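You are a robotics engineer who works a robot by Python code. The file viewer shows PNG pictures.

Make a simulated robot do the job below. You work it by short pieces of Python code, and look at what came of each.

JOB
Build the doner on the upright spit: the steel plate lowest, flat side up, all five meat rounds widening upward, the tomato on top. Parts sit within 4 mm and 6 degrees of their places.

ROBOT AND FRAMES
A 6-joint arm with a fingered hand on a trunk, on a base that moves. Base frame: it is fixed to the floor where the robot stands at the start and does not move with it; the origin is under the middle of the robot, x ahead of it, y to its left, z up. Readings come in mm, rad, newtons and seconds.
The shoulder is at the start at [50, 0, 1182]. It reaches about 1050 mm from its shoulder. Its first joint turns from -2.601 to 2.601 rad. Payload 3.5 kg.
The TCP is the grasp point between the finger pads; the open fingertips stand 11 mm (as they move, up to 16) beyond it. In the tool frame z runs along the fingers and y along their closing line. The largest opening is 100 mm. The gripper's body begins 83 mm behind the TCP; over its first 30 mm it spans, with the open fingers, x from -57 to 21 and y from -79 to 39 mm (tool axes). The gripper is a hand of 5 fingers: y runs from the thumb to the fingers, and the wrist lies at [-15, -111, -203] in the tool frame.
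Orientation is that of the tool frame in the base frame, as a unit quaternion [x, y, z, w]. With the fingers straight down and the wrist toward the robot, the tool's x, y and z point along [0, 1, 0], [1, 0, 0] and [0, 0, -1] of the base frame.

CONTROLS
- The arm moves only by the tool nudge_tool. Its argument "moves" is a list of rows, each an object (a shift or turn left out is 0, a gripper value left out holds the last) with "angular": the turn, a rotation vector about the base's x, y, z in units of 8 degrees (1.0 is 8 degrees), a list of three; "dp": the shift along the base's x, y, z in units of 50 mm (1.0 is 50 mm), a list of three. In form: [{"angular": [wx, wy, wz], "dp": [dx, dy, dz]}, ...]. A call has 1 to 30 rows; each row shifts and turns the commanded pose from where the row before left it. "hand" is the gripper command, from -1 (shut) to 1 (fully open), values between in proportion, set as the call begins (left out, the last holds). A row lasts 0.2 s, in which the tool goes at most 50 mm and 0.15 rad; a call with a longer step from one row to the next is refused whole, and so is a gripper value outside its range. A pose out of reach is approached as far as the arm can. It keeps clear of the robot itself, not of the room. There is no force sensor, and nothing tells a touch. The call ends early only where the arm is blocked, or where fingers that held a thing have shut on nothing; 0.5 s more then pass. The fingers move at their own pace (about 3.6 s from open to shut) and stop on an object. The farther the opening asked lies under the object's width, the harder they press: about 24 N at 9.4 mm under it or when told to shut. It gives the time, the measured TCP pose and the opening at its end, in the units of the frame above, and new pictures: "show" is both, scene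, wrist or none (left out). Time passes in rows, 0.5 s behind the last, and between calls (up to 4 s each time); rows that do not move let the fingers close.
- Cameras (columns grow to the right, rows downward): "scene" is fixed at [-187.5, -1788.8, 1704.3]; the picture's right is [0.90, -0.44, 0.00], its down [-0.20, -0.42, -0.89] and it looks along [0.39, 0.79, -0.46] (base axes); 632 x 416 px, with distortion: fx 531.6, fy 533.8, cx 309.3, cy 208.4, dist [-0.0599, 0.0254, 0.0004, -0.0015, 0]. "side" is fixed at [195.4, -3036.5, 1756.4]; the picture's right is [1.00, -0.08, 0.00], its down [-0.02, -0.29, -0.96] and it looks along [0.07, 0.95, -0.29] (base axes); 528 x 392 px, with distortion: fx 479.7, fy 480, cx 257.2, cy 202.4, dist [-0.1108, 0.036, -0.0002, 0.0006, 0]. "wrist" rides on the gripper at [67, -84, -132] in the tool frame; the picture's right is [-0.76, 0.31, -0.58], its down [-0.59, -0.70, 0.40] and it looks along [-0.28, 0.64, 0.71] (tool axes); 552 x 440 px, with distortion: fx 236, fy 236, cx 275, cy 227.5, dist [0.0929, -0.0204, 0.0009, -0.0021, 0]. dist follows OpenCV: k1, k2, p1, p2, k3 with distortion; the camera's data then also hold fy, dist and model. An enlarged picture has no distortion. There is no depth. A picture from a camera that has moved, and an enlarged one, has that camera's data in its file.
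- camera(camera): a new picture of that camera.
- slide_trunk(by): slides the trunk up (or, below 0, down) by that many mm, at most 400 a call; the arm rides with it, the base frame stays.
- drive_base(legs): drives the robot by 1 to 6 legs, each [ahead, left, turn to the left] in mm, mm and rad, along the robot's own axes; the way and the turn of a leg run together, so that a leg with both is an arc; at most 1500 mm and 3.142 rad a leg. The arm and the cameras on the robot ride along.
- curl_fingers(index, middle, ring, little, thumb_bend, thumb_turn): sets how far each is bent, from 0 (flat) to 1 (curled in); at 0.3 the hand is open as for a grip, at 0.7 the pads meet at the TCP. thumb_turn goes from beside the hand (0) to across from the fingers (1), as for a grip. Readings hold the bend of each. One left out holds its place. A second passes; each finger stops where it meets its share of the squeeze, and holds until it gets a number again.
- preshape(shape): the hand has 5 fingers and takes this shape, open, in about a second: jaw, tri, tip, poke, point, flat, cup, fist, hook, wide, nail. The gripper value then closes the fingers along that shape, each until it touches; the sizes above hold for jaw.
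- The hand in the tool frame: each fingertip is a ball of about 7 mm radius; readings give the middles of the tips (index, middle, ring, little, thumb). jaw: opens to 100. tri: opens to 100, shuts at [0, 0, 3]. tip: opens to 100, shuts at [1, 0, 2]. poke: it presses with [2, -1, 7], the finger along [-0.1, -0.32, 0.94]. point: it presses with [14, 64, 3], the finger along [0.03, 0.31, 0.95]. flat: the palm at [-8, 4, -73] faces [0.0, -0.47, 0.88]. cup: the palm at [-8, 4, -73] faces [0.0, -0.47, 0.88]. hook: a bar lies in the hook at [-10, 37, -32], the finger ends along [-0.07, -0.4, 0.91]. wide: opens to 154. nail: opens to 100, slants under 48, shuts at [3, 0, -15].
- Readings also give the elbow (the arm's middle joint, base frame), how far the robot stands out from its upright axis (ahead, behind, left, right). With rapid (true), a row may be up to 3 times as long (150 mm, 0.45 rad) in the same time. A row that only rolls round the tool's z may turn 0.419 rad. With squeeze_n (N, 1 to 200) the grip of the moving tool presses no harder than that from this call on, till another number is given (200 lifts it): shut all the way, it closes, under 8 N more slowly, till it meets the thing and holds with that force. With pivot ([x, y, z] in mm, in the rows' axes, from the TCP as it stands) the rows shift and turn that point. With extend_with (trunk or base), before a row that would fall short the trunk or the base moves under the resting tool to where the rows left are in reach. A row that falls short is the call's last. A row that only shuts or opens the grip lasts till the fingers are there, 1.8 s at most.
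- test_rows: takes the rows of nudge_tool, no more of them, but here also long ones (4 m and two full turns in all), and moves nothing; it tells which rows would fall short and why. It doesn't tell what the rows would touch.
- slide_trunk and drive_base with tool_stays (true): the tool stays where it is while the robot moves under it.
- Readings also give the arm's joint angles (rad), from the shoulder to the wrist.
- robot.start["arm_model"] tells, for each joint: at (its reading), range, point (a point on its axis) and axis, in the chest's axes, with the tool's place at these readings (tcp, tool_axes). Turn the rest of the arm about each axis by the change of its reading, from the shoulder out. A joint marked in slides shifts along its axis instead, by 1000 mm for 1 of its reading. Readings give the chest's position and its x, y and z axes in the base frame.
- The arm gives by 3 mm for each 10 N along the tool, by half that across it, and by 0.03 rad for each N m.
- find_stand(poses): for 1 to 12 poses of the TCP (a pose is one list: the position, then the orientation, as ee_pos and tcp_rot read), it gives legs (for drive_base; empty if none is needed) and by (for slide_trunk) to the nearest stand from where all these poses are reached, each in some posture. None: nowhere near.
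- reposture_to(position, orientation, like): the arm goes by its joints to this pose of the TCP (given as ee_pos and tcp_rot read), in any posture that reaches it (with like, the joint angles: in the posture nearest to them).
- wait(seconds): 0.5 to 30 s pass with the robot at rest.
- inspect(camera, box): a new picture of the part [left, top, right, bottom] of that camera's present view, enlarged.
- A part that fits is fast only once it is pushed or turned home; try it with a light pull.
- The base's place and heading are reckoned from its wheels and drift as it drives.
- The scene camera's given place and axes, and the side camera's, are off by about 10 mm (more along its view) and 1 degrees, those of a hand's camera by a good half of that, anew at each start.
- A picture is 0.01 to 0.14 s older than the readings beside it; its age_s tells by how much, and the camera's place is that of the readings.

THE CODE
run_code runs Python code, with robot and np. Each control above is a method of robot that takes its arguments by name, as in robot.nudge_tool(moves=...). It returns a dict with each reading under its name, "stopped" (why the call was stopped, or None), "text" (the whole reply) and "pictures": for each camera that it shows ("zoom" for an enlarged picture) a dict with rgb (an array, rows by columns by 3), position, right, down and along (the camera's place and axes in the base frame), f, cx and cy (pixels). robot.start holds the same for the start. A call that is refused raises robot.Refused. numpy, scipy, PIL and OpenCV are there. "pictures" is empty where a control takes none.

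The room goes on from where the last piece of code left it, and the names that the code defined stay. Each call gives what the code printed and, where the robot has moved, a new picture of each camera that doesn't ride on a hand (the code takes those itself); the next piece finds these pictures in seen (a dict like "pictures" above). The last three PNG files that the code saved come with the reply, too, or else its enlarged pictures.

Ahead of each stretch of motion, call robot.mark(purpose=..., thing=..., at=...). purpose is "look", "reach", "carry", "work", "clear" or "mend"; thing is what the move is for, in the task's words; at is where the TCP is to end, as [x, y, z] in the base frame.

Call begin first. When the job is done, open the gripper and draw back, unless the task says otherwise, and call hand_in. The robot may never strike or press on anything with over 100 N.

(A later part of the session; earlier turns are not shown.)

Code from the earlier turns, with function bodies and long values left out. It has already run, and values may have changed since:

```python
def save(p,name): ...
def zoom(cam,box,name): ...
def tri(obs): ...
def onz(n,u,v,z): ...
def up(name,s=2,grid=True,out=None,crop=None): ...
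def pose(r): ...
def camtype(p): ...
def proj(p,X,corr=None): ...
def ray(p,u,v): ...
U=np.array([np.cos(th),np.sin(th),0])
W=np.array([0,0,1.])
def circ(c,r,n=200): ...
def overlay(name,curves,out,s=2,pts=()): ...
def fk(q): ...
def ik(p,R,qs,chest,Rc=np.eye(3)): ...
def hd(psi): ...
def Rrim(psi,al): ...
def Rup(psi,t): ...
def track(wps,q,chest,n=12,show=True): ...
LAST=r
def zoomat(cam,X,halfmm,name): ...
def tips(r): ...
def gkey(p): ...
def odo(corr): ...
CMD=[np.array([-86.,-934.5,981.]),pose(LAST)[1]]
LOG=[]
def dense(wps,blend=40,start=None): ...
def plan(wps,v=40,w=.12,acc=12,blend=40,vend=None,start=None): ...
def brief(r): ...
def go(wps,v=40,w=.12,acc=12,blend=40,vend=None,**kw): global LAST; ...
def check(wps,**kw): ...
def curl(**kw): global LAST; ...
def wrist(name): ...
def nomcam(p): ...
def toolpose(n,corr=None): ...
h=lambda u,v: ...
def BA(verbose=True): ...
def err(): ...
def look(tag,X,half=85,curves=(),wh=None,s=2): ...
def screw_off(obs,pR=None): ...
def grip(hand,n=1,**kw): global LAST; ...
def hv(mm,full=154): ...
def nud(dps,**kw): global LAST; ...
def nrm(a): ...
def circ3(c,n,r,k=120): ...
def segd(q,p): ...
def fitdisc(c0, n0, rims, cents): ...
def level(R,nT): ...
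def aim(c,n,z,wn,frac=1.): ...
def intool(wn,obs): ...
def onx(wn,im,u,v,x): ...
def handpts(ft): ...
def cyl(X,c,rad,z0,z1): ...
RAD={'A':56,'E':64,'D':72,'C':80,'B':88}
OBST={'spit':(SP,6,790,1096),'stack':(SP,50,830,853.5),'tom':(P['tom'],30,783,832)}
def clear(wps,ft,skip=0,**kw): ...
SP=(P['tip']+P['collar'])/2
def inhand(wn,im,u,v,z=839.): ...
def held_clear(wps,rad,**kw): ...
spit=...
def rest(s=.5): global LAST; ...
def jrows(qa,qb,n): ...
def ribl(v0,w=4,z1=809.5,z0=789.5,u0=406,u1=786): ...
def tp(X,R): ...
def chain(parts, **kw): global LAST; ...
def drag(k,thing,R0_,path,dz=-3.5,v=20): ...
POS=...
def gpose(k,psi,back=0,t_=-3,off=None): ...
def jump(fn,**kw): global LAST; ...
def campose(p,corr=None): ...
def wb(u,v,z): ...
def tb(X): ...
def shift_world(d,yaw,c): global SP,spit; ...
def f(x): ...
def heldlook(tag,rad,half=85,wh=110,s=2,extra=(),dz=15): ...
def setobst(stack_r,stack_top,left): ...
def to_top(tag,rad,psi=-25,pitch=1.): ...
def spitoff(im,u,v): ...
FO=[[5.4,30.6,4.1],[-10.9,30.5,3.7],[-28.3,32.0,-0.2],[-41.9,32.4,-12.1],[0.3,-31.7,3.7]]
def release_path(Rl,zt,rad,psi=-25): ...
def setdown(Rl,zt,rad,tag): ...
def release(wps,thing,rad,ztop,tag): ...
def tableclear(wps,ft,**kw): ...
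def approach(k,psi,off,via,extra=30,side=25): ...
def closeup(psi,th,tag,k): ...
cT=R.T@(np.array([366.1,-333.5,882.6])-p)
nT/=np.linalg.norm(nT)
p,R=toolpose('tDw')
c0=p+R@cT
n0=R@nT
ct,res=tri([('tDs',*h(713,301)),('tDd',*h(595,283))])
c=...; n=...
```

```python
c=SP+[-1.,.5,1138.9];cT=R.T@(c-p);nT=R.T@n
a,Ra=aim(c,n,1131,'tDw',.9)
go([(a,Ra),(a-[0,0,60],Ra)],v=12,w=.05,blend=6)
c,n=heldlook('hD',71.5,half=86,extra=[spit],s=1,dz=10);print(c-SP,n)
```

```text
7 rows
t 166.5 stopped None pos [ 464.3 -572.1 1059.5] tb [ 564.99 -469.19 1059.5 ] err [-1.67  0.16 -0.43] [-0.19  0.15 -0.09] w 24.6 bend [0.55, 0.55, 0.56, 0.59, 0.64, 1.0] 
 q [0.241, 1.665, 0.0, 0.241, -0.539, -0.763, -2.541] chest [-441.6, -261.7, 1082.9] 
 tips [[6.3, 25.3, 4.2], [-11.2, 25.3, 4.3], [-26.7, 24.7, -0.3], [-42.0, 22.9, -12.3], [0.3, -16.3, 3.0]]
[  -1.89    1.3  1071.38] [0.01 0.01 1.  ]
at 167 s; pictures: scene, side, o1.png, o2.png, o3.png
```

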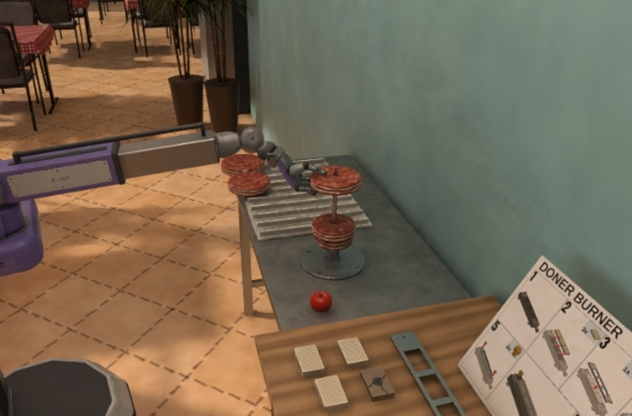

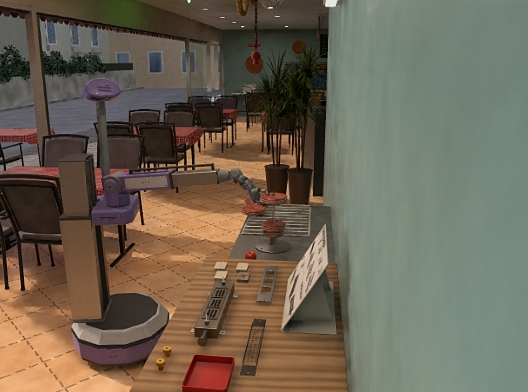

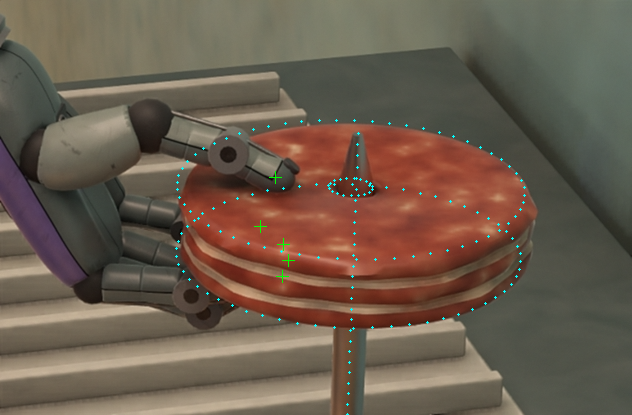

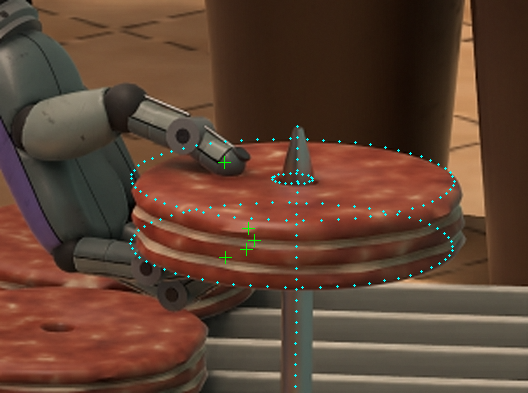

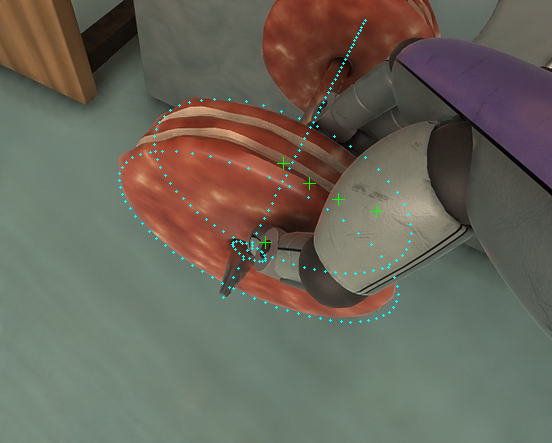

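```python
a_,w_=release_path(64,917,72);print(a_[0],[ (p-a_[0]).round(1).tolist() for p,_ in w_])
H=handpts(FO);X=H[:,:3]@a_[1].T+a_[0];dmin=(cyl(X,*OBST['stack'])-H[:,3]).min();print(dmin)
if dmin>-1: wrel=setdown(64,917,72,'sD')
```

```text
[ 465.97 -572.26  981.01] [[-0.8, 0.6, 0.0], [-32.0, 23.8, -24.2], [-38.4, 28.6, -31.7], [-41.6, 31.0, -39.2], [-54.4, 40.6, -40.2]]
1.738879004776436
stop z 981.0149623537854
clear {'spit': (11.8, 0.0), 'stack': (-0.0, 0.08)}
9 rows
t 168.8 stopped None pos [ 465.6 -573.7  981.9] tb [ 566.58 -470.49  981.9 ] err [-0.37 -1.44  0.89] [-0.16  0.27  0.16] w 24.3 bend [0.55, 0.55, 0.56, 0.59, 0.64, 1.0] 
 q [0.241, 1.555, 0.0, 0.239, -0.607, -0.67, -2.45] chest [-441.7, -261.7, 1082.9] 
 tips [[6.3, 25.3, 4.2], [-11.2, 25.3, 4.3], [-28.3, 24.6, 0.4], [-42.0, 22.9, -12.3], [0.3, -16.3, 3.0]]
at 169 s; pictures: scene, side, o1.png, o2.png, o3.png
```

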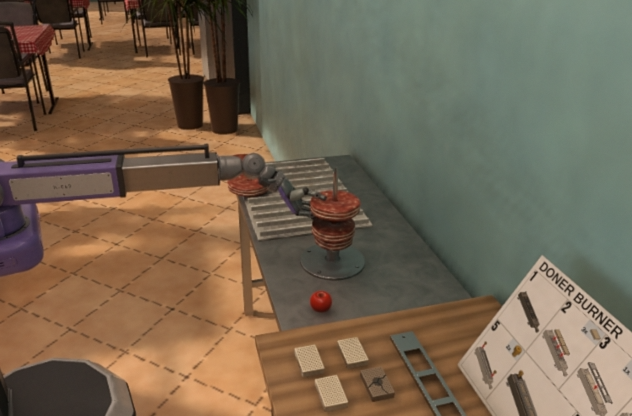

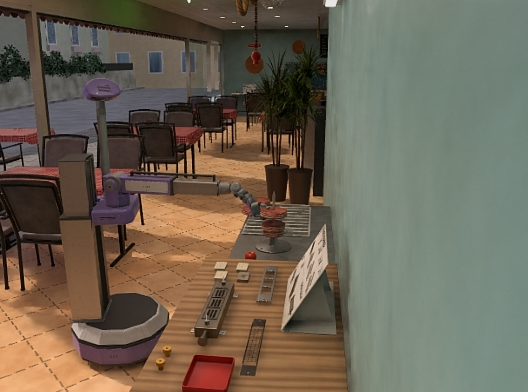

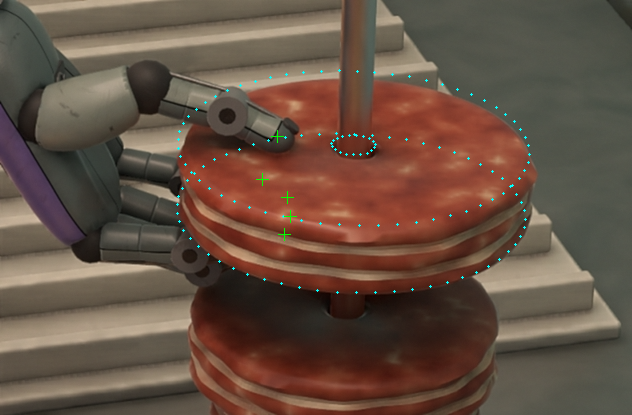

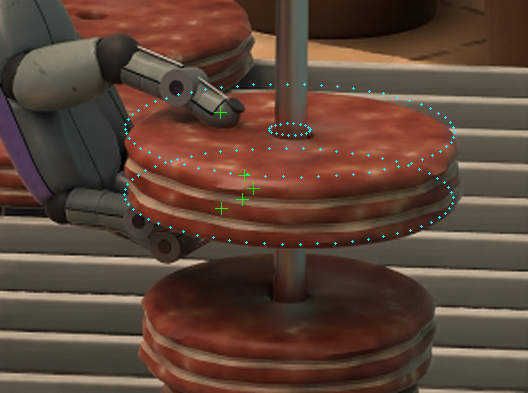

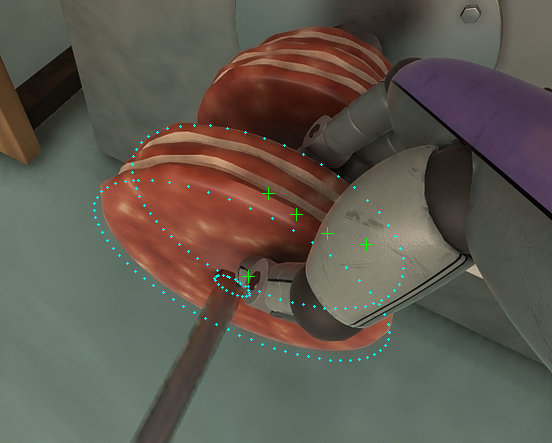

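```python
def release(wps,thing,rad,ztop,tag):
    robot.mark(purpose='clear',thing=thing,at=wps[-1][0].tolist())
    r=chain([(1,None),(wps,dict(v=9,acc=4,blend=4))],hand=hv(48,100))
    c=SP+[0,0,ztop];look(tag,c-25*hd(-25)-[0,0,20],rad+20,[circ(c,9,20),circ(c-[0,0,1],rad-.5,60)],wh=120,s=1)
release(wrel,'third meat round',72,948.5,'rD')
```

```text
13 rows
t 172.9 stopped None pos [ 411.7 -531.4  941.5] tb [ 505.24 -439.98  941.5 ] err [0.17 0.28 0.66] [-0.12  0.2   0.24] w 51.5 bend [0.5, 0.51, 0.51, 0.53, 0.5, 1.0] 
 q [0.201, 1.492, 0.0, 0.178, -0.698, -0.644, -2.334] chest [-442.7, -263.3, 1083.8] 
 tips [[6.2, 30.9, 3.5], [-10.9, 31.3, 3.9], [-27.3, 31.7, -0.1], [-41.8, 31.9, -12.9], [0.3, -31.8, 3.2]]
at 173 s; pictures: scene, side, o1.png, o2.png, o3.png
```

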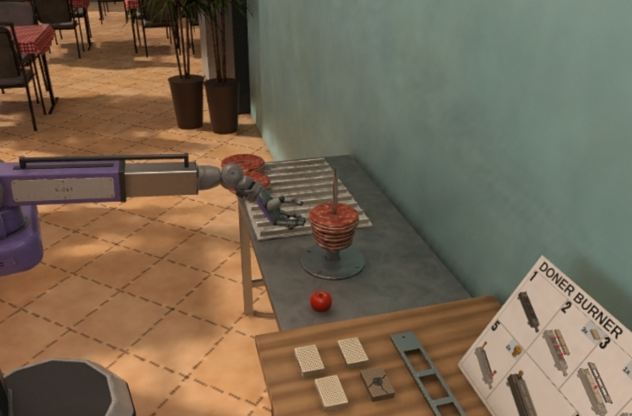

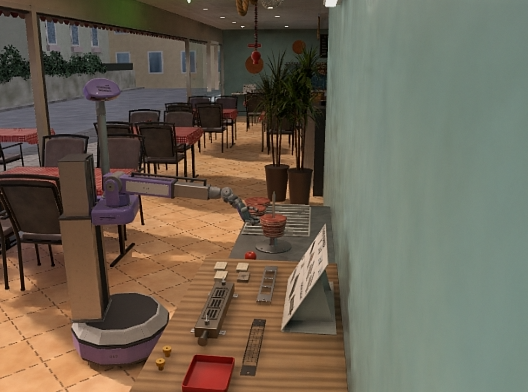

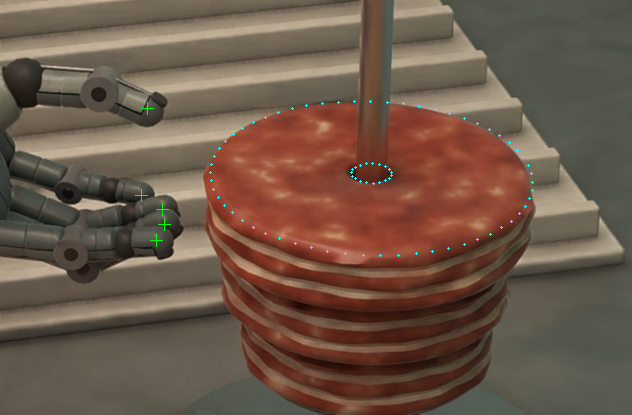

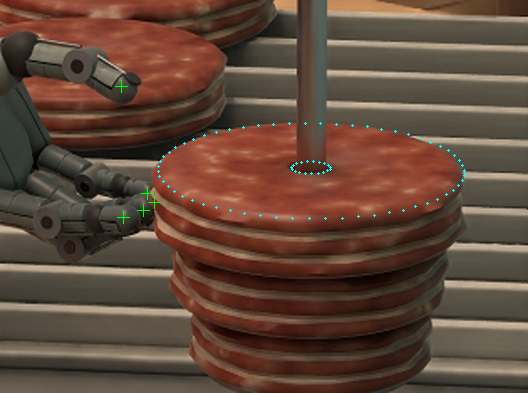

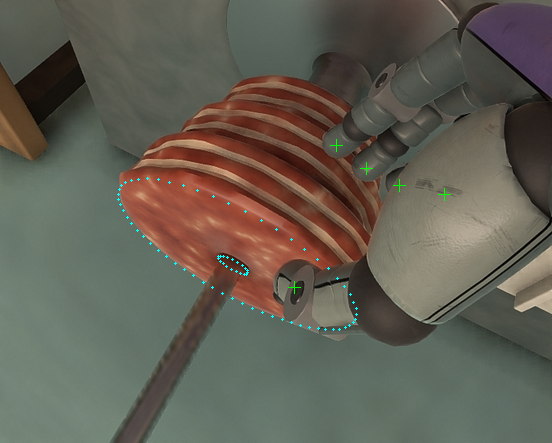

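```python
setobst(72,949,'CB')
cur=[x for k in 'CB' for x in (circ(POS[k],9,20),circ(POS[k]-[0,0,1],RAD[k]-.5,60))]
X=(POS['C']+POS['B'])/2-[0,0,15]
zoomat('scene',X,130,'cbs');zoomat('side',X,130,'cbd');overlay('cbs',cur,'o1.png',s=1);overlay('cbd',cur,'o2.png',s=1)
for psi,off in [(0,38),(-6,38),(4,39),(0,37)]:
    wC=approach('C',psi,off,[(wb(350,-150,880),Rup(-8,-1))],22,30)
    print(psi,off,[tb(p).round(0).tolist() for p,R in wC])
    rows=check(wC,v=38,acc=8,blend=15,vend=3);clear(wC[:-1],FO,blend=15);clear(wC,FO,blend=15);tableclear(wC,FO,blend=15);print(robot.test_rows(moves=rows)['text'][:22])
```

```text
0 38 [[350.0, -150.0, 880.0], [326.0, 4.0, 831.0], [332.0, 34.0, 828.0], [390.0, 34.0, 828.0]]
24 rows; q min [-0.486, 1.335, 0.068, -0.854, -0.74, -2.329] max [0.195, 1.491, 0.187, -0.699, -0.643, -1.977] end [-0.435, 1.353, 0.187, -0.815, -0.713, -2.044] dq [0.06 0.01 0.02 0.02 0.01 0.03]
clear {'stack': (14.5, 0.0), 'C': (8.6, 0.99)}
clear {'stack': (14.5, 0.0), 'C': (-0.3, 0.99)}
table/base/rib clearance [2.21 1.46 5.88] [0.99 0.99 0.99] first 70% [52.49 55.19 41.56]
every row is in reach

-6 38 [[350.0, -150.0, 880.0], [325.0, 15.0, 831.0], [331.0, 44.0, 828.0], [389.0, 38.0, 828.0]]
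25 rows; q min [-0.52, 1.344, 0.069, -0.901, -0.849, -2.329] max [0.195, 1.491, 0.204, -0.699, -0.643, -1.866] end [-0.463, 1.359, 0.204, -0.873, -0.814, -1.925] dq [0.06 0.01 0.02 0.03 0.03 0.06]
clear {'stack': (14.5, 0.0), 'C': (8.6, 0.99)}
clear {'stack': (14.5, 0.0), 'C': (-0.3, 0.99), 'B': (55.3, 0.99)}
table/base/rib clearance [1.87 1.16 5.68] [0.99 0.99 0.99] first 70% [51.46 55.2  41.56]
every row is in reach

4 39 [[350.0, -150.0, 880.0], [326.0, -3.0, 831.0], [332.0, 27.0, 828.0], [389.0, 31.0, 828.0]]
24 rows; q min [-0.459, 1.33, 0.068, -0.806, -0.694, -2.329] max [0.195, 1.491, 0.179, -0.699, -0.643, -2.07] end [-0.415, 1.35, 0.177, -0.761, -0.649, -2.139] dq [0.06 0.02 0.02 0.01 0.01 0.03]
clear {'stack': (14.5, 0.0), 'C': (8.6, 0.99)}
clear {'stack': (14.5, 0.0), 'C': (-0.3, 0.99)}
table/base/rib clearance [2.4  1.48 5.94] [0.99 0.99 0.99] first 70% [52.39 55.2  41.56]
every row is in reach

0 37 [[350.0, -150.0, 880.0], [326.0, 4.0, 831.0], [332.0, 34.0, 828.0], [391.0, 34.0, 828.0]]
24 rows; q min [-0.486, 1.335, 0.068, -0.854, -0.74, -2.329] max [0.195, 1.491, 0.188, -0.699, -0.643, -1.978] end [-0.434, 1.354, 0.188, -0.814, -0.713, -2.046] dq [0.06 0.01 0.02 0.02 0.01 0.04]
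clear {'stack': (14.5, 0.0), 'C': (8.6, 0.99)}
clear {'stack': (14.5, 0.0), 'C': (-0.4, 0.99)}
table/base/rib clearance [1.62 1.14 4.88] [0.99 0.99 0.99] first 70% [52.24 55.2  41.56]
every row is in reach
at 173 s; pictures: scene, side, cbd.png, o1.png, o2.png
```

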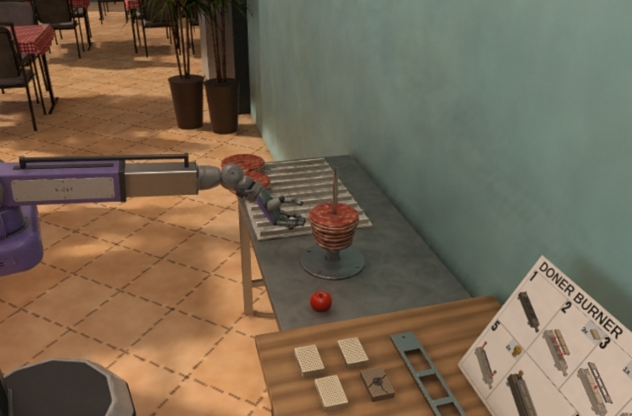

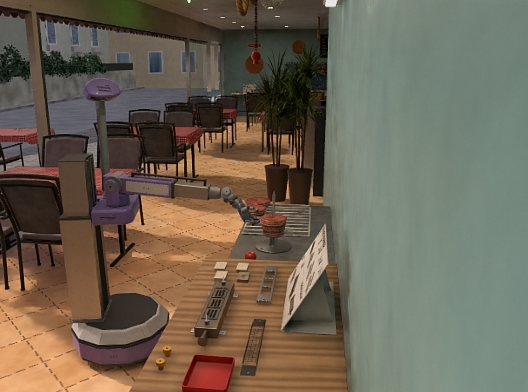

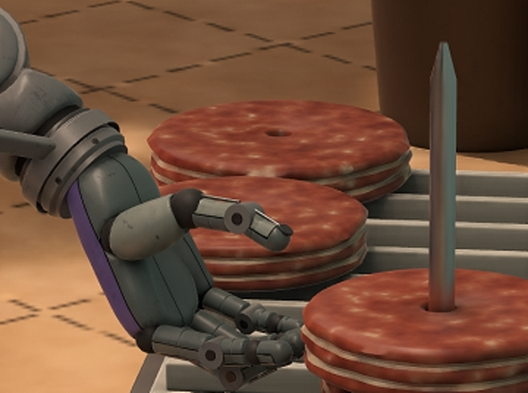

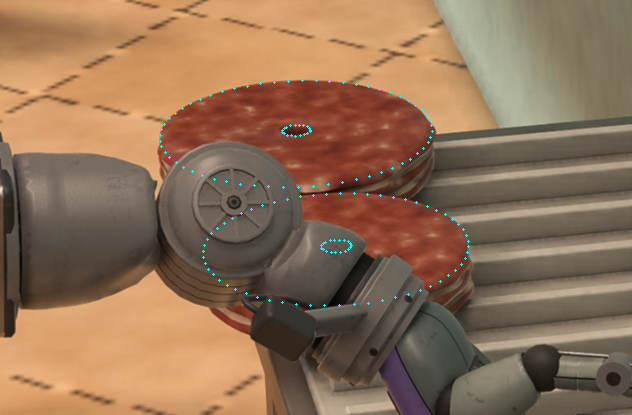

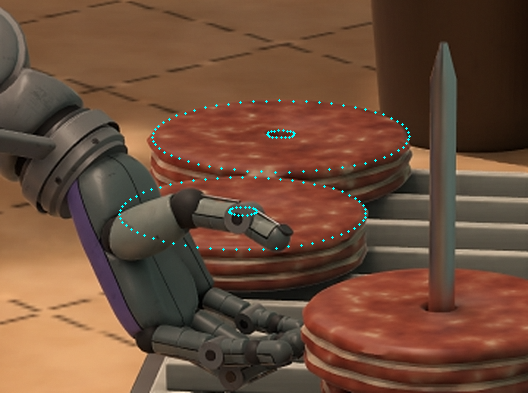

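```python
wC=approach('C',0,37,[(wb(350,-150,880),Rup(-8,-1))],22,30)
robot.mark(purpose='reach',thing='fourth meat round',at=wC[-1][0].tolist())
r=go(wC,v=38,acc=8,blend=15,vend=3)
c=POS['C'];look('gC',c-25*U-[0,0,15],100,[circ(c,9,20),circ(c-[0,0,.5],79.5,60),circ(c-[0,0,30],79.5,60)],wh=125,s=1)
print(toolpose('gCw')[0],gpose('C',0,0,0,37)[0])
```

```text
24 rows
t 178.0 stopped None pos [394.9 -43.9 829.1] tb [390.1   34.03 829.1 ] err [-0.43 -0.01  0.7 ] [-0.03  0.29 -0.18] w 51.4 bend [0.5, 0.51, 0.51, 0.53, 0.5, 1.0] 
 q [-0.428, 1.358, 0.0, 0.188, -0.805, -0.719, -2.054] chest [-441.9, -261.6, 1084.4] 
 tips [[6.2, 30.9, 3.5], [-10.9, 31.3, 3.9], [-27.3, 31.7, -0.1], [-41.8, 31.9, -12.9], [0.3, -31.8, 3.2]]
[395.18 -43.08 830.05] [395.93 -43.89 828.  ]
at 178 s; pictures: scene, side, o1.png, o2.png, o3.png
```

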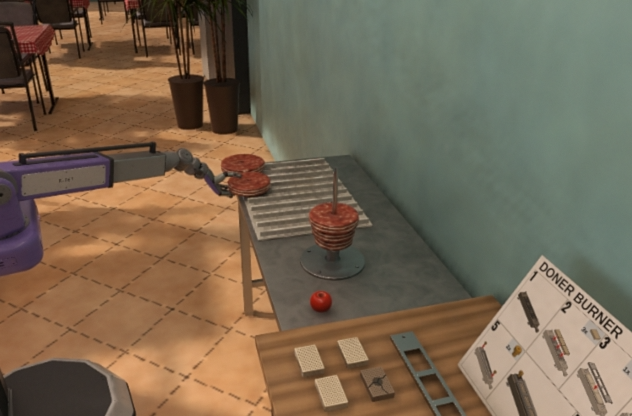

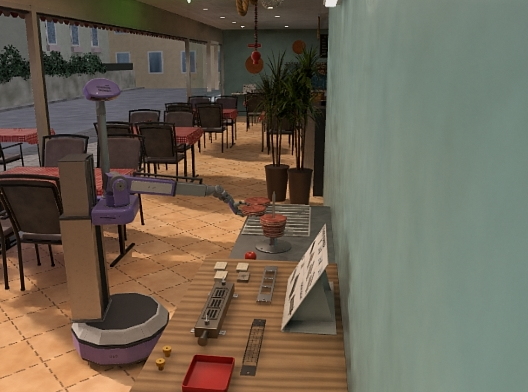

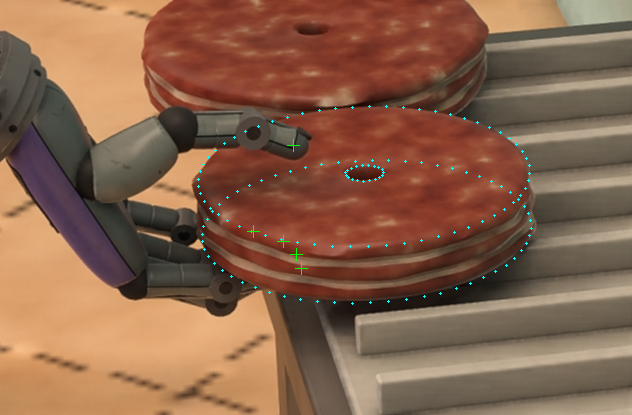

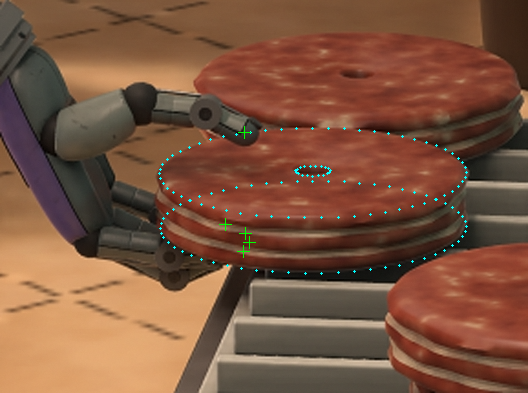

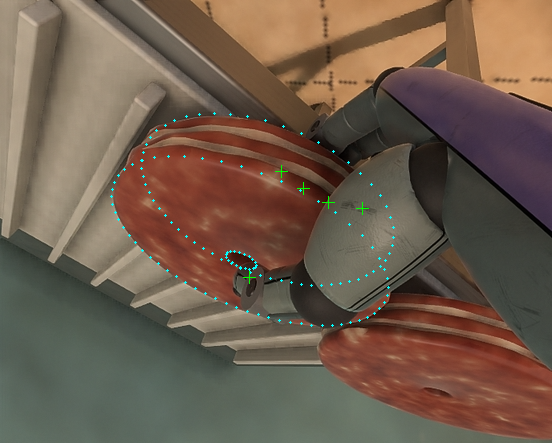

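```python
WK=[k for k in LAST if 'width' in k or 'open' in k][0]
def closeup(psi,th,tag,k):
    tipT=np.array([0,28,4.]);tip=CMD[0]+CMD[1]@tipT;R1=Rup(psi,th)
    chain([([(tip-R1@tipT,R1)],dict(v=20,w=.1,acc=200,blend=0)),(5,None)],hand=-1)
    wrist(tag+'w');p,R=toolpose(tag+'w');return R.T@(POS[k]-p),R.T@W
cT,nT=closeup(0,-7.5,'cC','C');print(cT,nT)
if 20<LAST[WK]<31:
    robot.mark(purpose='carry',thing='fourth meat round',at=(SP+[0,0,1013]-40*hd(-25)).tolist())
    go([(CMD[0]+[0,0,45],None)],v=14,acc=4)
c,n=heldlook('lC',79.5,half=100,wh=125,s=2)
```

```text
7 rows
t 179.9 stopped None pos [391.2 -41.8 828.9] tb [386.05  35.33 828.9 ] err [-0.59  1.35  1.26] [-0.14  0.37  0.3 ] w 27.7 bend [0.52, 0.54, 0.54, 0.54, 0.62, 1.0] 
 q [-0.442, 1.312, 0.0, 0.182, -1.044, -0.649, -1.845] chest [-442.3, -261.7, 1084.5] 
 tips [[5.6, 27.4, 5.0], [-10.8, 27.2, 4.2], [-28.5, 27.2, 0.0], [-42.3, 28.6, -12.1], [0.6, -15.1, 0.6]]
[-5.9  -5.15 41.73] [ 0.   -0.99  0.12]
7 rows
t 182.4 stopped None pos [390.9 -44.1 872. ] tb [386.22  33.02 872.  ] err [-0.89 -0.95 -0.64] [-0.03  0.24  0.31] w 26.3 bend [0.52, 0.53, 0.56, 0.6, 0.64, 1.0] 
 q [-0.44, 1.377, 0.0, 0.169, -0.976, -0.681, -1.929] chest [-441.5, -261.6, 1083.2] 
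 tips [[5.6, 29.4, 4.1], [-12.5, 26.3, 4.3], [-27.6, 25.2, 0.2], [-42.3, 22.7, -11.5], [1.9, -13.2, 3.0]]
at 182 s; pictures: scene, side, o1.png, o2.png, o3.png
```

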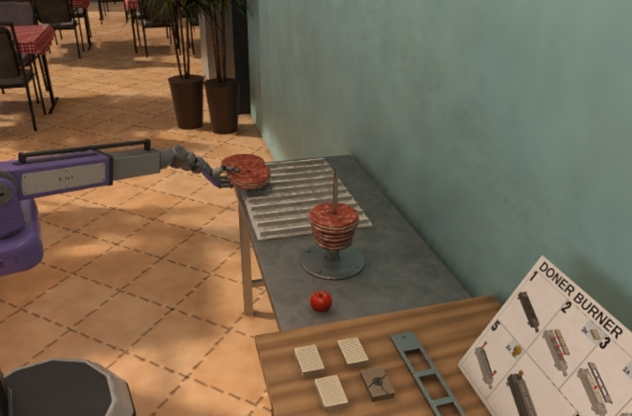

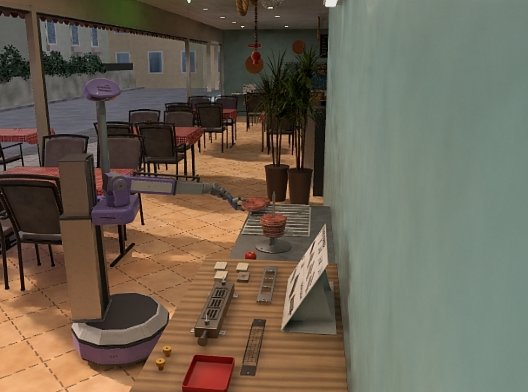

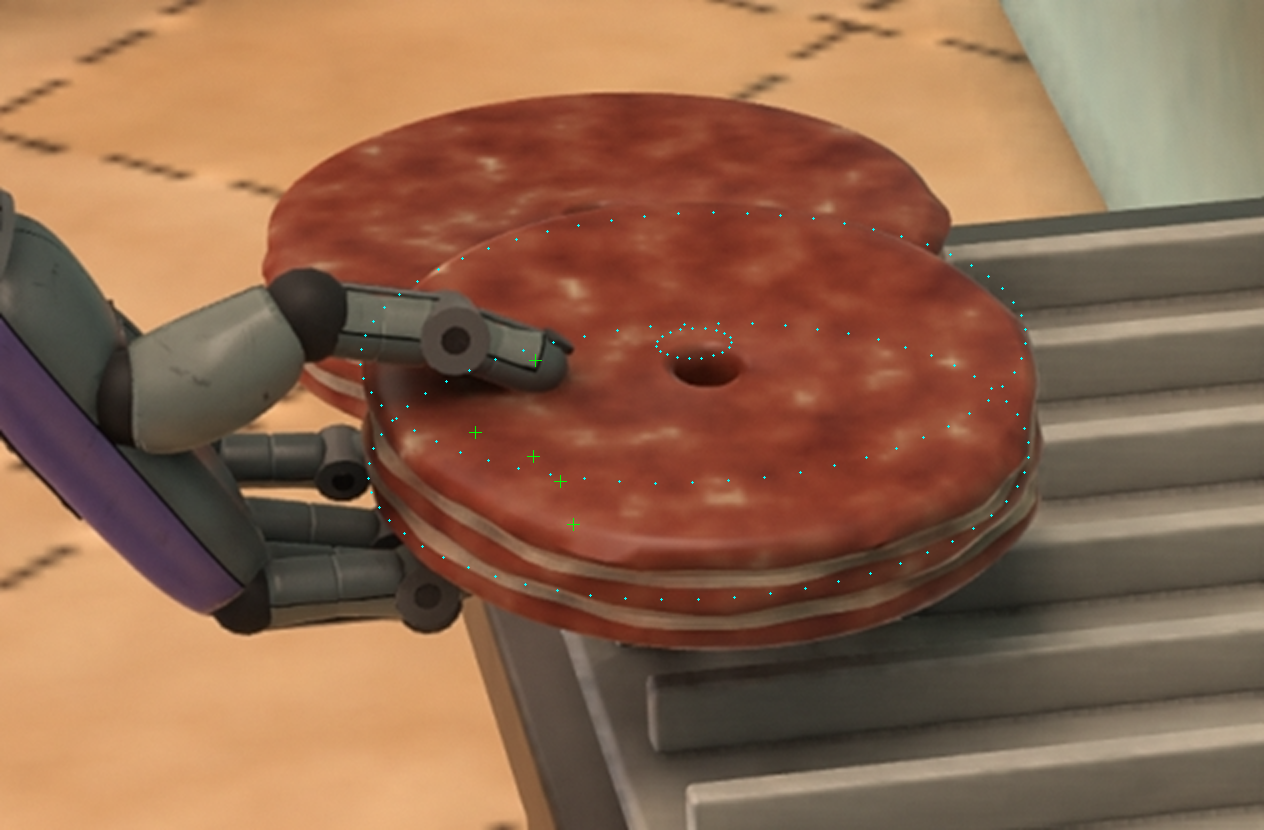

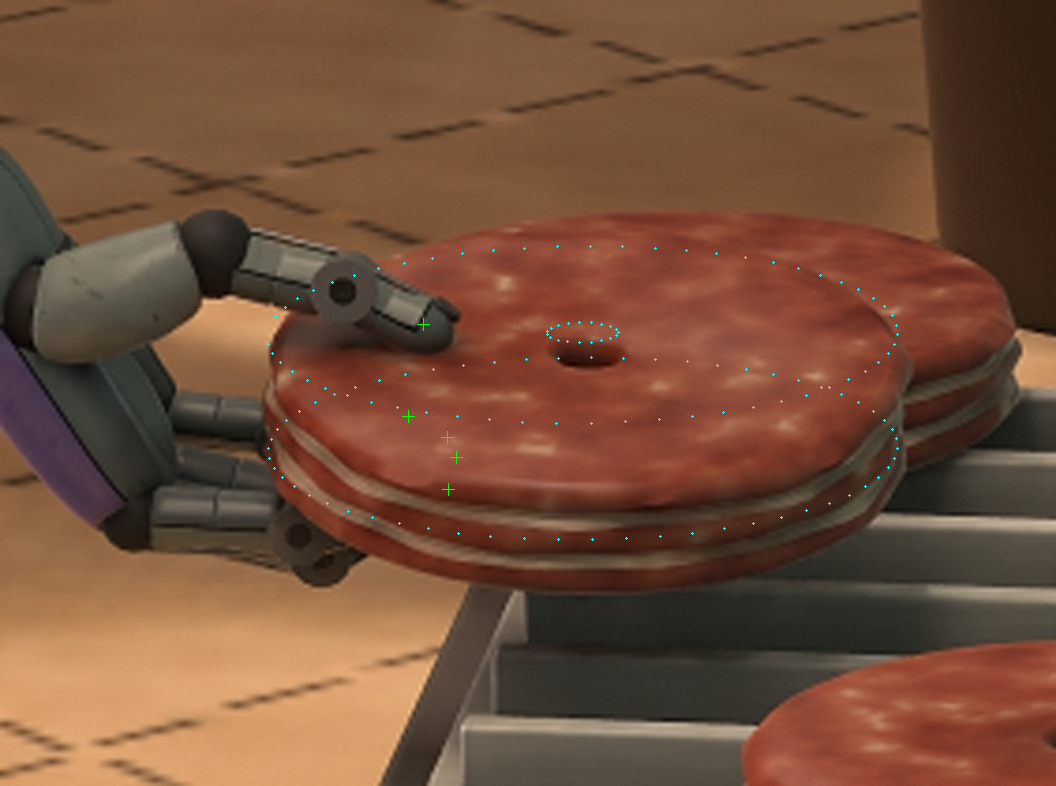

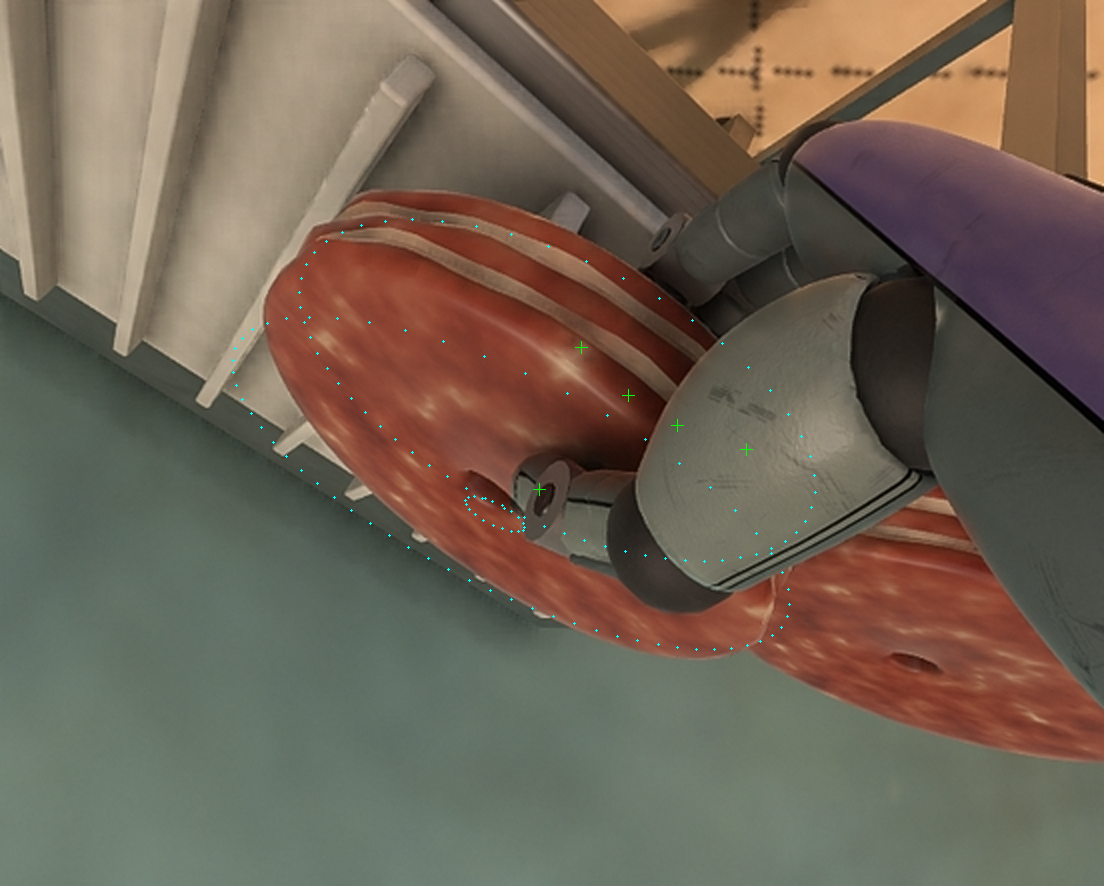

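```python
p,R=toolpose('lCw');c0=p+R@cT;n0=R@nT;ct,res=tri([('lCs',*h(706,367)),('lCd',*h(588,353))]);print(c0,n0,ct,res)
c,n=fitdisc(c0,n0,[('lCs',79.5,1,[(450,260),(540,221),(640,204),(760,203),(870,228),(980,284)]),('lCs',79.5,30.5,[(470,593),(570,632),(700,650),(820,640),(930,606)]),
 ('lCd',79.5,1,[(400,260),(800,274),(860,305)]),('lCd',79.5,30.5,[(380,561),(480,585),(590,593),(700,586),(800,557)]),
 ('lCz',79.5,1,[(300,415),(370,493),(450,558),(550,617),(680,659)]),('lCz',79.5,30.5,[(470,195),(560,225),(640,270)])],[('lCs',0,706,367),('lCd',0,588,353)])
print(R.T@(c-p),R.T@n, cT,nT)
for r_ in LOG[-14:]: print(round(r_['time'],1) if 'time' in r_ else '',r_[WK],[t[1] for t in r_['fingertips']])
```

```text
[432.99 -45.04 881.48] [ 0. -0.  1.] [433.  -51.7 878.2] [0.2, 0.2]
centre [433.03 -50.47 878.27] n [0.005, -0.125, 0.992] tilt 7.2 res [-0.3  1.   1.   2.2  0.7 -0.1 -1.6 -0.5  0.4  0.3  0.5 -2.2 -2.9 -2.8  0.3 -0.1 -0.4 -0.  -2.1 -0.7  0.1  0.9  1.1  1.1  0.1  0.   0.2 -0.7 -1.5 -0.4 -0.4]
[-0.58 -1.84 42.46] [ 0.12 -0.98  0.15] [-5.9  -5.15 41.73] [ 0.   -0.99  0.12]
 24.7 [24.4, 24.6, 23.3, 23.3, -17.9]
 25.2 [24.4, 24.6, 23.3, 23.3, -17.9]
 51.3 [31.7, 32.6, 32.2, 34.1, -32.3]
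 49.2 [31.2, 30.7, 32.2, 34.1, -31.9]
 35.0 [27.0, 27.3, 26.7, 23.8, -24.0]
 25.4 [25.0, 24.8, 25.7, 23.8, -15.0]
 25.9 [25.9, 25.0, 24.1, 21.8, -14.8]
 24.6 [26.2, 26.1, 24.7, 22.9, -16.3]
 24.6 [25.3, 25.3, 24.7, 22.9, -16.3]
 24.3 [25.3, 25.3, 24.6, 22.9, -16.3]
 51.5 [30.9, 31.3, 31.7, 31.9, -31.8]
 51.4 [30.9, 31.3, 31.7, 31.9, -31.8]
 27.7 [27.4, 27.2, 27.2, 28.6, -15.1]
 26.3 [29.4, 26.3, 25.2, 22.7, -13.2]
at 182 s; pictures: none, as the robot has not moved
```

```python
cT=np.array([-2.,-2.2,42.2]);nT=np.array([.08,-.98,.155]);nT/=np.linalg.norm(nT)
setobst(72,949,'B');to_top('tC',79.5,psi=-25,pitch=.5)
```

```text
25 rows; q min [-0.448, 1.375, 0.148, -0.988, -0.918, -2.555] max [0.22, 1.775, 0.238, -0.599, -0.684, -1.915] end [0.22, 1.741, 0.238, -0.599, -0.792, -2.555] dq [0.04 0.03 0.01 0.03 0.03 0.04]
clear {'spit': (20.8, 0.99)}
bottom over tip 13.5
every row is in reach
fingertips at the last pose, as now bent (base frame): [[463.0, -575.0, 1103.0], [474.0, -561.0, 1103.0], [480.0, -545.0, 1103.0], [478.0, -527.0, 1102.0], [461.0, -565.0, 1144.0
25 rows
t 188.6 stopped None pos [ 461.  -564.  1129.4] tb [ 560.11 -461.93 1129.4 ] err [-0.2  -0.67 -0.66] [ 0.17 -0.01  0.51] w 25.8 bend [0.53, 0.54, 0.56, 0.6, 0.64, 1.0] 
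 q [0.225, 1.742, 0.0, 0.237, -0.592, -0.789, -2.56] chest [-441.0, -263.1, 1085.1] 
 tips [[6.0, 28.0, 4.2], [-11.1, 27.3, 4.9], [-27.0, 25.7, -0.9], [-42.3, 22.7, -11.5], [1.1, -14.7, 3.8]]
[  -0.6    -0.08 1138.27] [-0.01  0.    1.  ]
at 189 s; pictures: scene, side, o1.png, o2.png, o3.png
```

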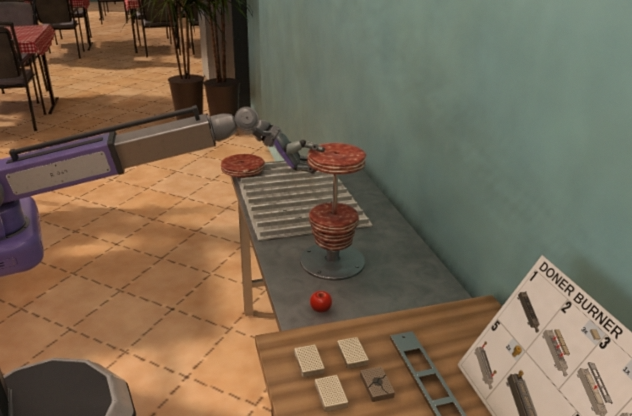

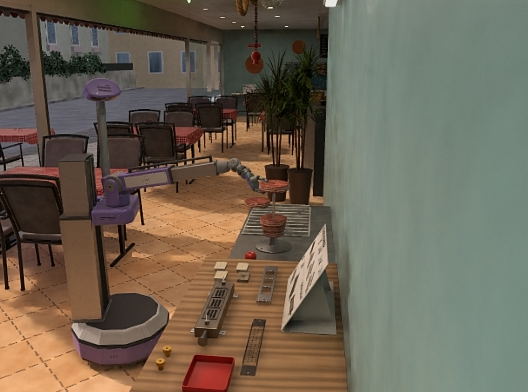

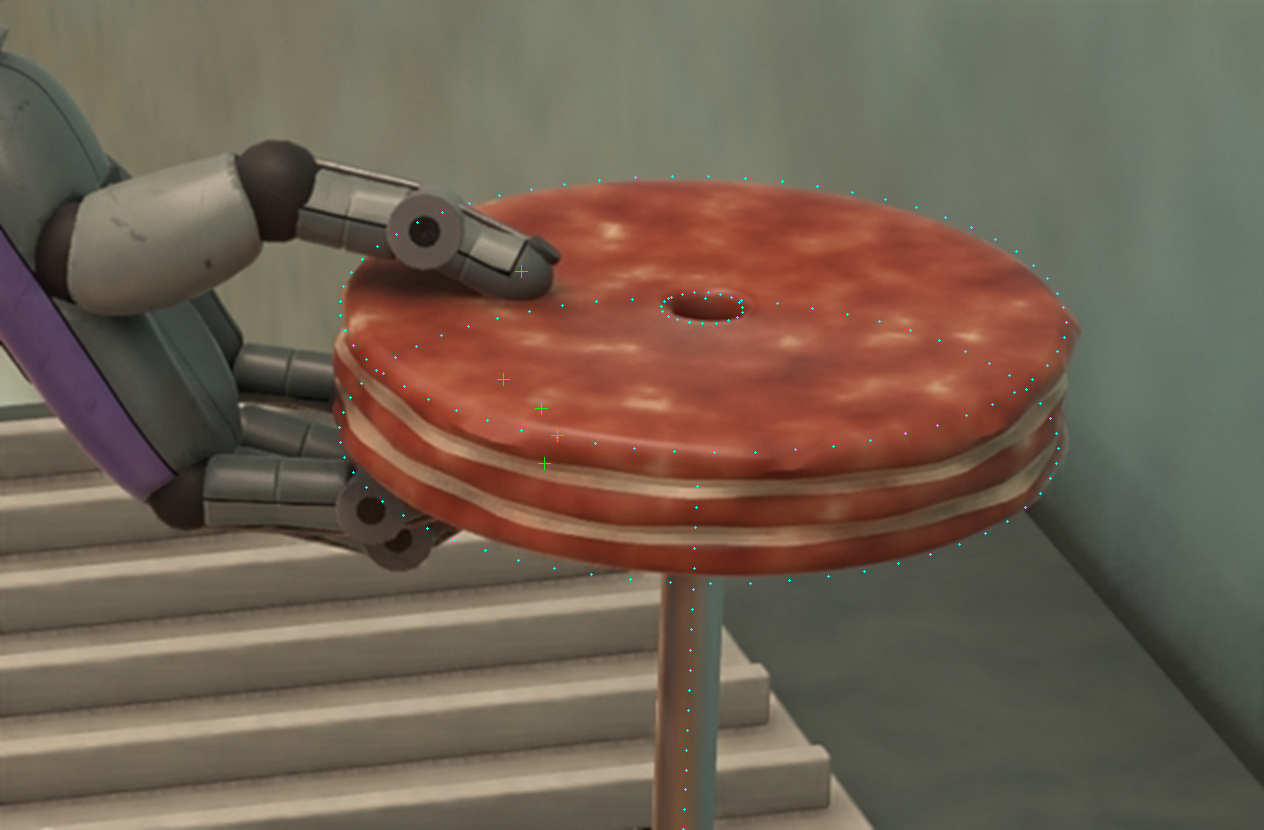

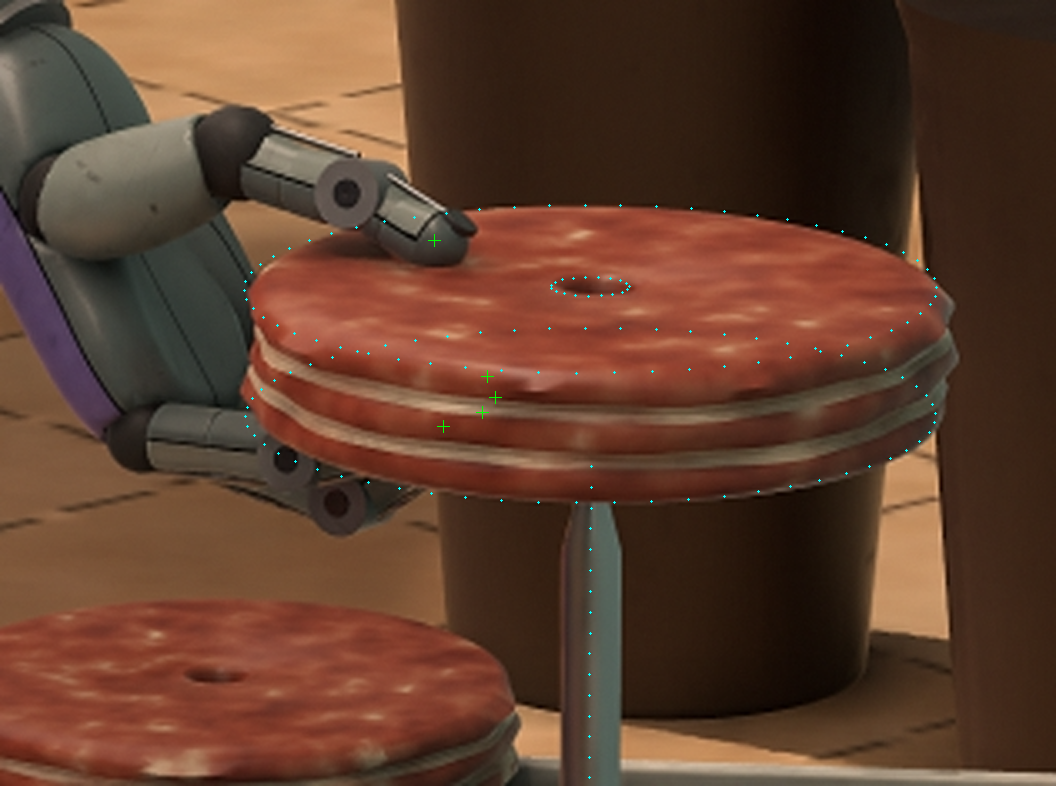

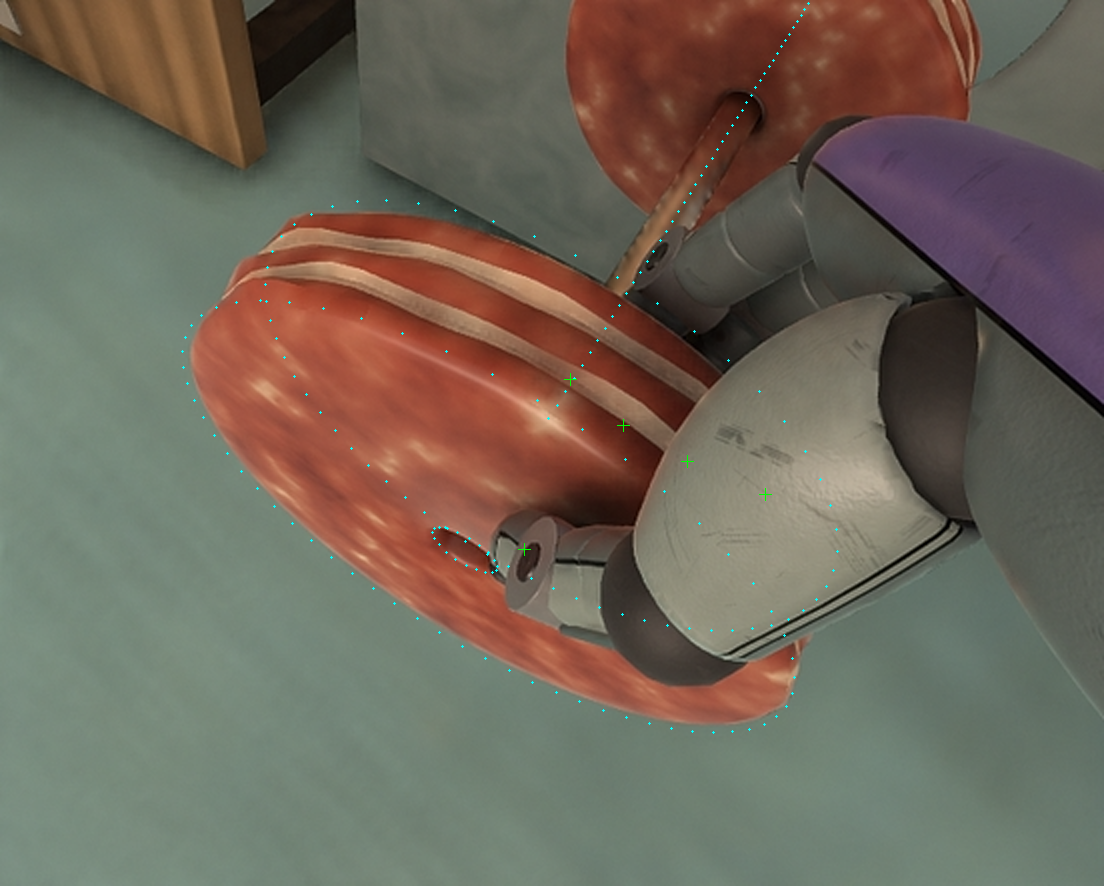

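```python
p,R=toolpose('tCw');c0=p+R@cT;n0=R@nT;ct,res=tri([('tCs',*h(707,306)),('tCd',*h(593,285))]);print(c0-SP,n0,ct-SP,res)
print(spitoff('tCs',707,306),spitoff('tCd',593,285),'spit itself',spitoff('tCs',691,630),spitoff('tCd',591,600))
c,n=fitdisc(c0,n0,[('tCs',79.5,1,[(530,193),(620,181),(710,180),(820,189),(920,212),(1000,248)]),('tCs',79.5,30.5,[(500,543),(600,566),(720,575),(840,570),(960,541)]),
 ('tCd',79.5,1,[(330,235),(520,207),(600,206),(720,214),(840,236)]),('tCd',79.5,30.5,[(380,480),(480,497),(590,502),(700,499),(800,485),(880,464)]),
 ('tCz',79.5,1,[(240,458),(320,538),(420,610),(540,680),(700,722)]),('tCz',79.5,30.5,[(440,220),(530,246),(620,293)])],[('tCs',0,707,306),('tCd',0,593,285),('tCz',0,467,550)])
print(c-SP,R.T@(c-p),R.T@n, cT,nT)
```

```text
[   1.41   -0.47 1138.17] [-0.01 -0.    1.  ] [   0.05   -1.25 1138.9 ] [0.1, 0.1]
[ 0.59 -0.35  0.  ] [ 0.18 -0.02  0.  ] spit itself [-0.03  0.02 -0.  ] [ 0.27 -0.03  0.  ]
centre [ 497.34 -585.54 1138.66] n [0.015, 0.004, 1.0] tilt 0.9 res [-1.3 -0.   0.3  1.3  1.2 -0.4 -1.2 -0.7 -1.2 -0.7 -1.5 -1.3  0.6  0.8  0.7  0.2  1.1  1.8  0.8  0.3 -1.2 -1.9 -1.8 -1.1 -1.2  0.9 -2.9 -1.5 -0.5 -1.4 -0.5
 -1.3  1.5 -0.8  0.2  3. ]
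[   0.99    0.81 1138.66] [-2.73 -2.91 41.2 ] [ 0.06 -0.98  0.17] [-2.  -2.2 42.2] [ 0.08 -0.98  0.16]
at 189 s; pictures: none, as the robot has not moved
```

```python
c=SP+[.6,-.2,1138.8];cT=R.T@(c-p);nT=R.T@n
a,Ra=aim(c,n,1131,'tCw',1.)
go([(a,Ra),(a-[0,0,60],Ra)],v=12,w=.05,blend=6)
c,n=heldlook('hC',79.5,half=94,extra=[spit],s=1,dz=10);print(c-SP,n)
a_,w_=release_path(72,949,80);print(a_[0],[ (p-a_[0]).round(1).tolist() for p,_ in w_]);clear(w_,FO,start=a_,blend=4)
```

```text
7 rows
t 190.4 stopped None pos [ 459.9 -562.1 1062.5] tb [ 558.65 -460.29 1062.5 ] err [-0.84  1.    0.65] [0.3  0.15 0.15] w 25.7 bend [0.53, 0.54, 0.56, 0.6, 0.64, 1.0] 
 q [0.225, 1.648, 0.0, 0.227, -0.651, -0.703, -2.47] chest [-440.9, -263.1, 1085.1] 
 tips [[6.0, 28.0, 4.2], [-11.1, 27.3, 4.9], [-27.0, 25.7, -0.9], [-42.3, 22.7, -11.5], [1.1, -14.7, 3.8]]
[  -2.76    1.81 1072.27] [0. 0. 1.]
[ 460.74 -563.1  1015.98] [[-0.8, 0.6, 0.0], [-32.5, 24.3, -27.4], [-38.9, 29.0, -34.9], [-42.2, 31.4, -42.4], [-55.0, 41.0, -43.4]]
clear {'spit': (19.5, 0.0), 'stack': (-1.0, 0.15)}
at 190 s; pictures: scene, side, o1.png, o2.png, o3.png
```

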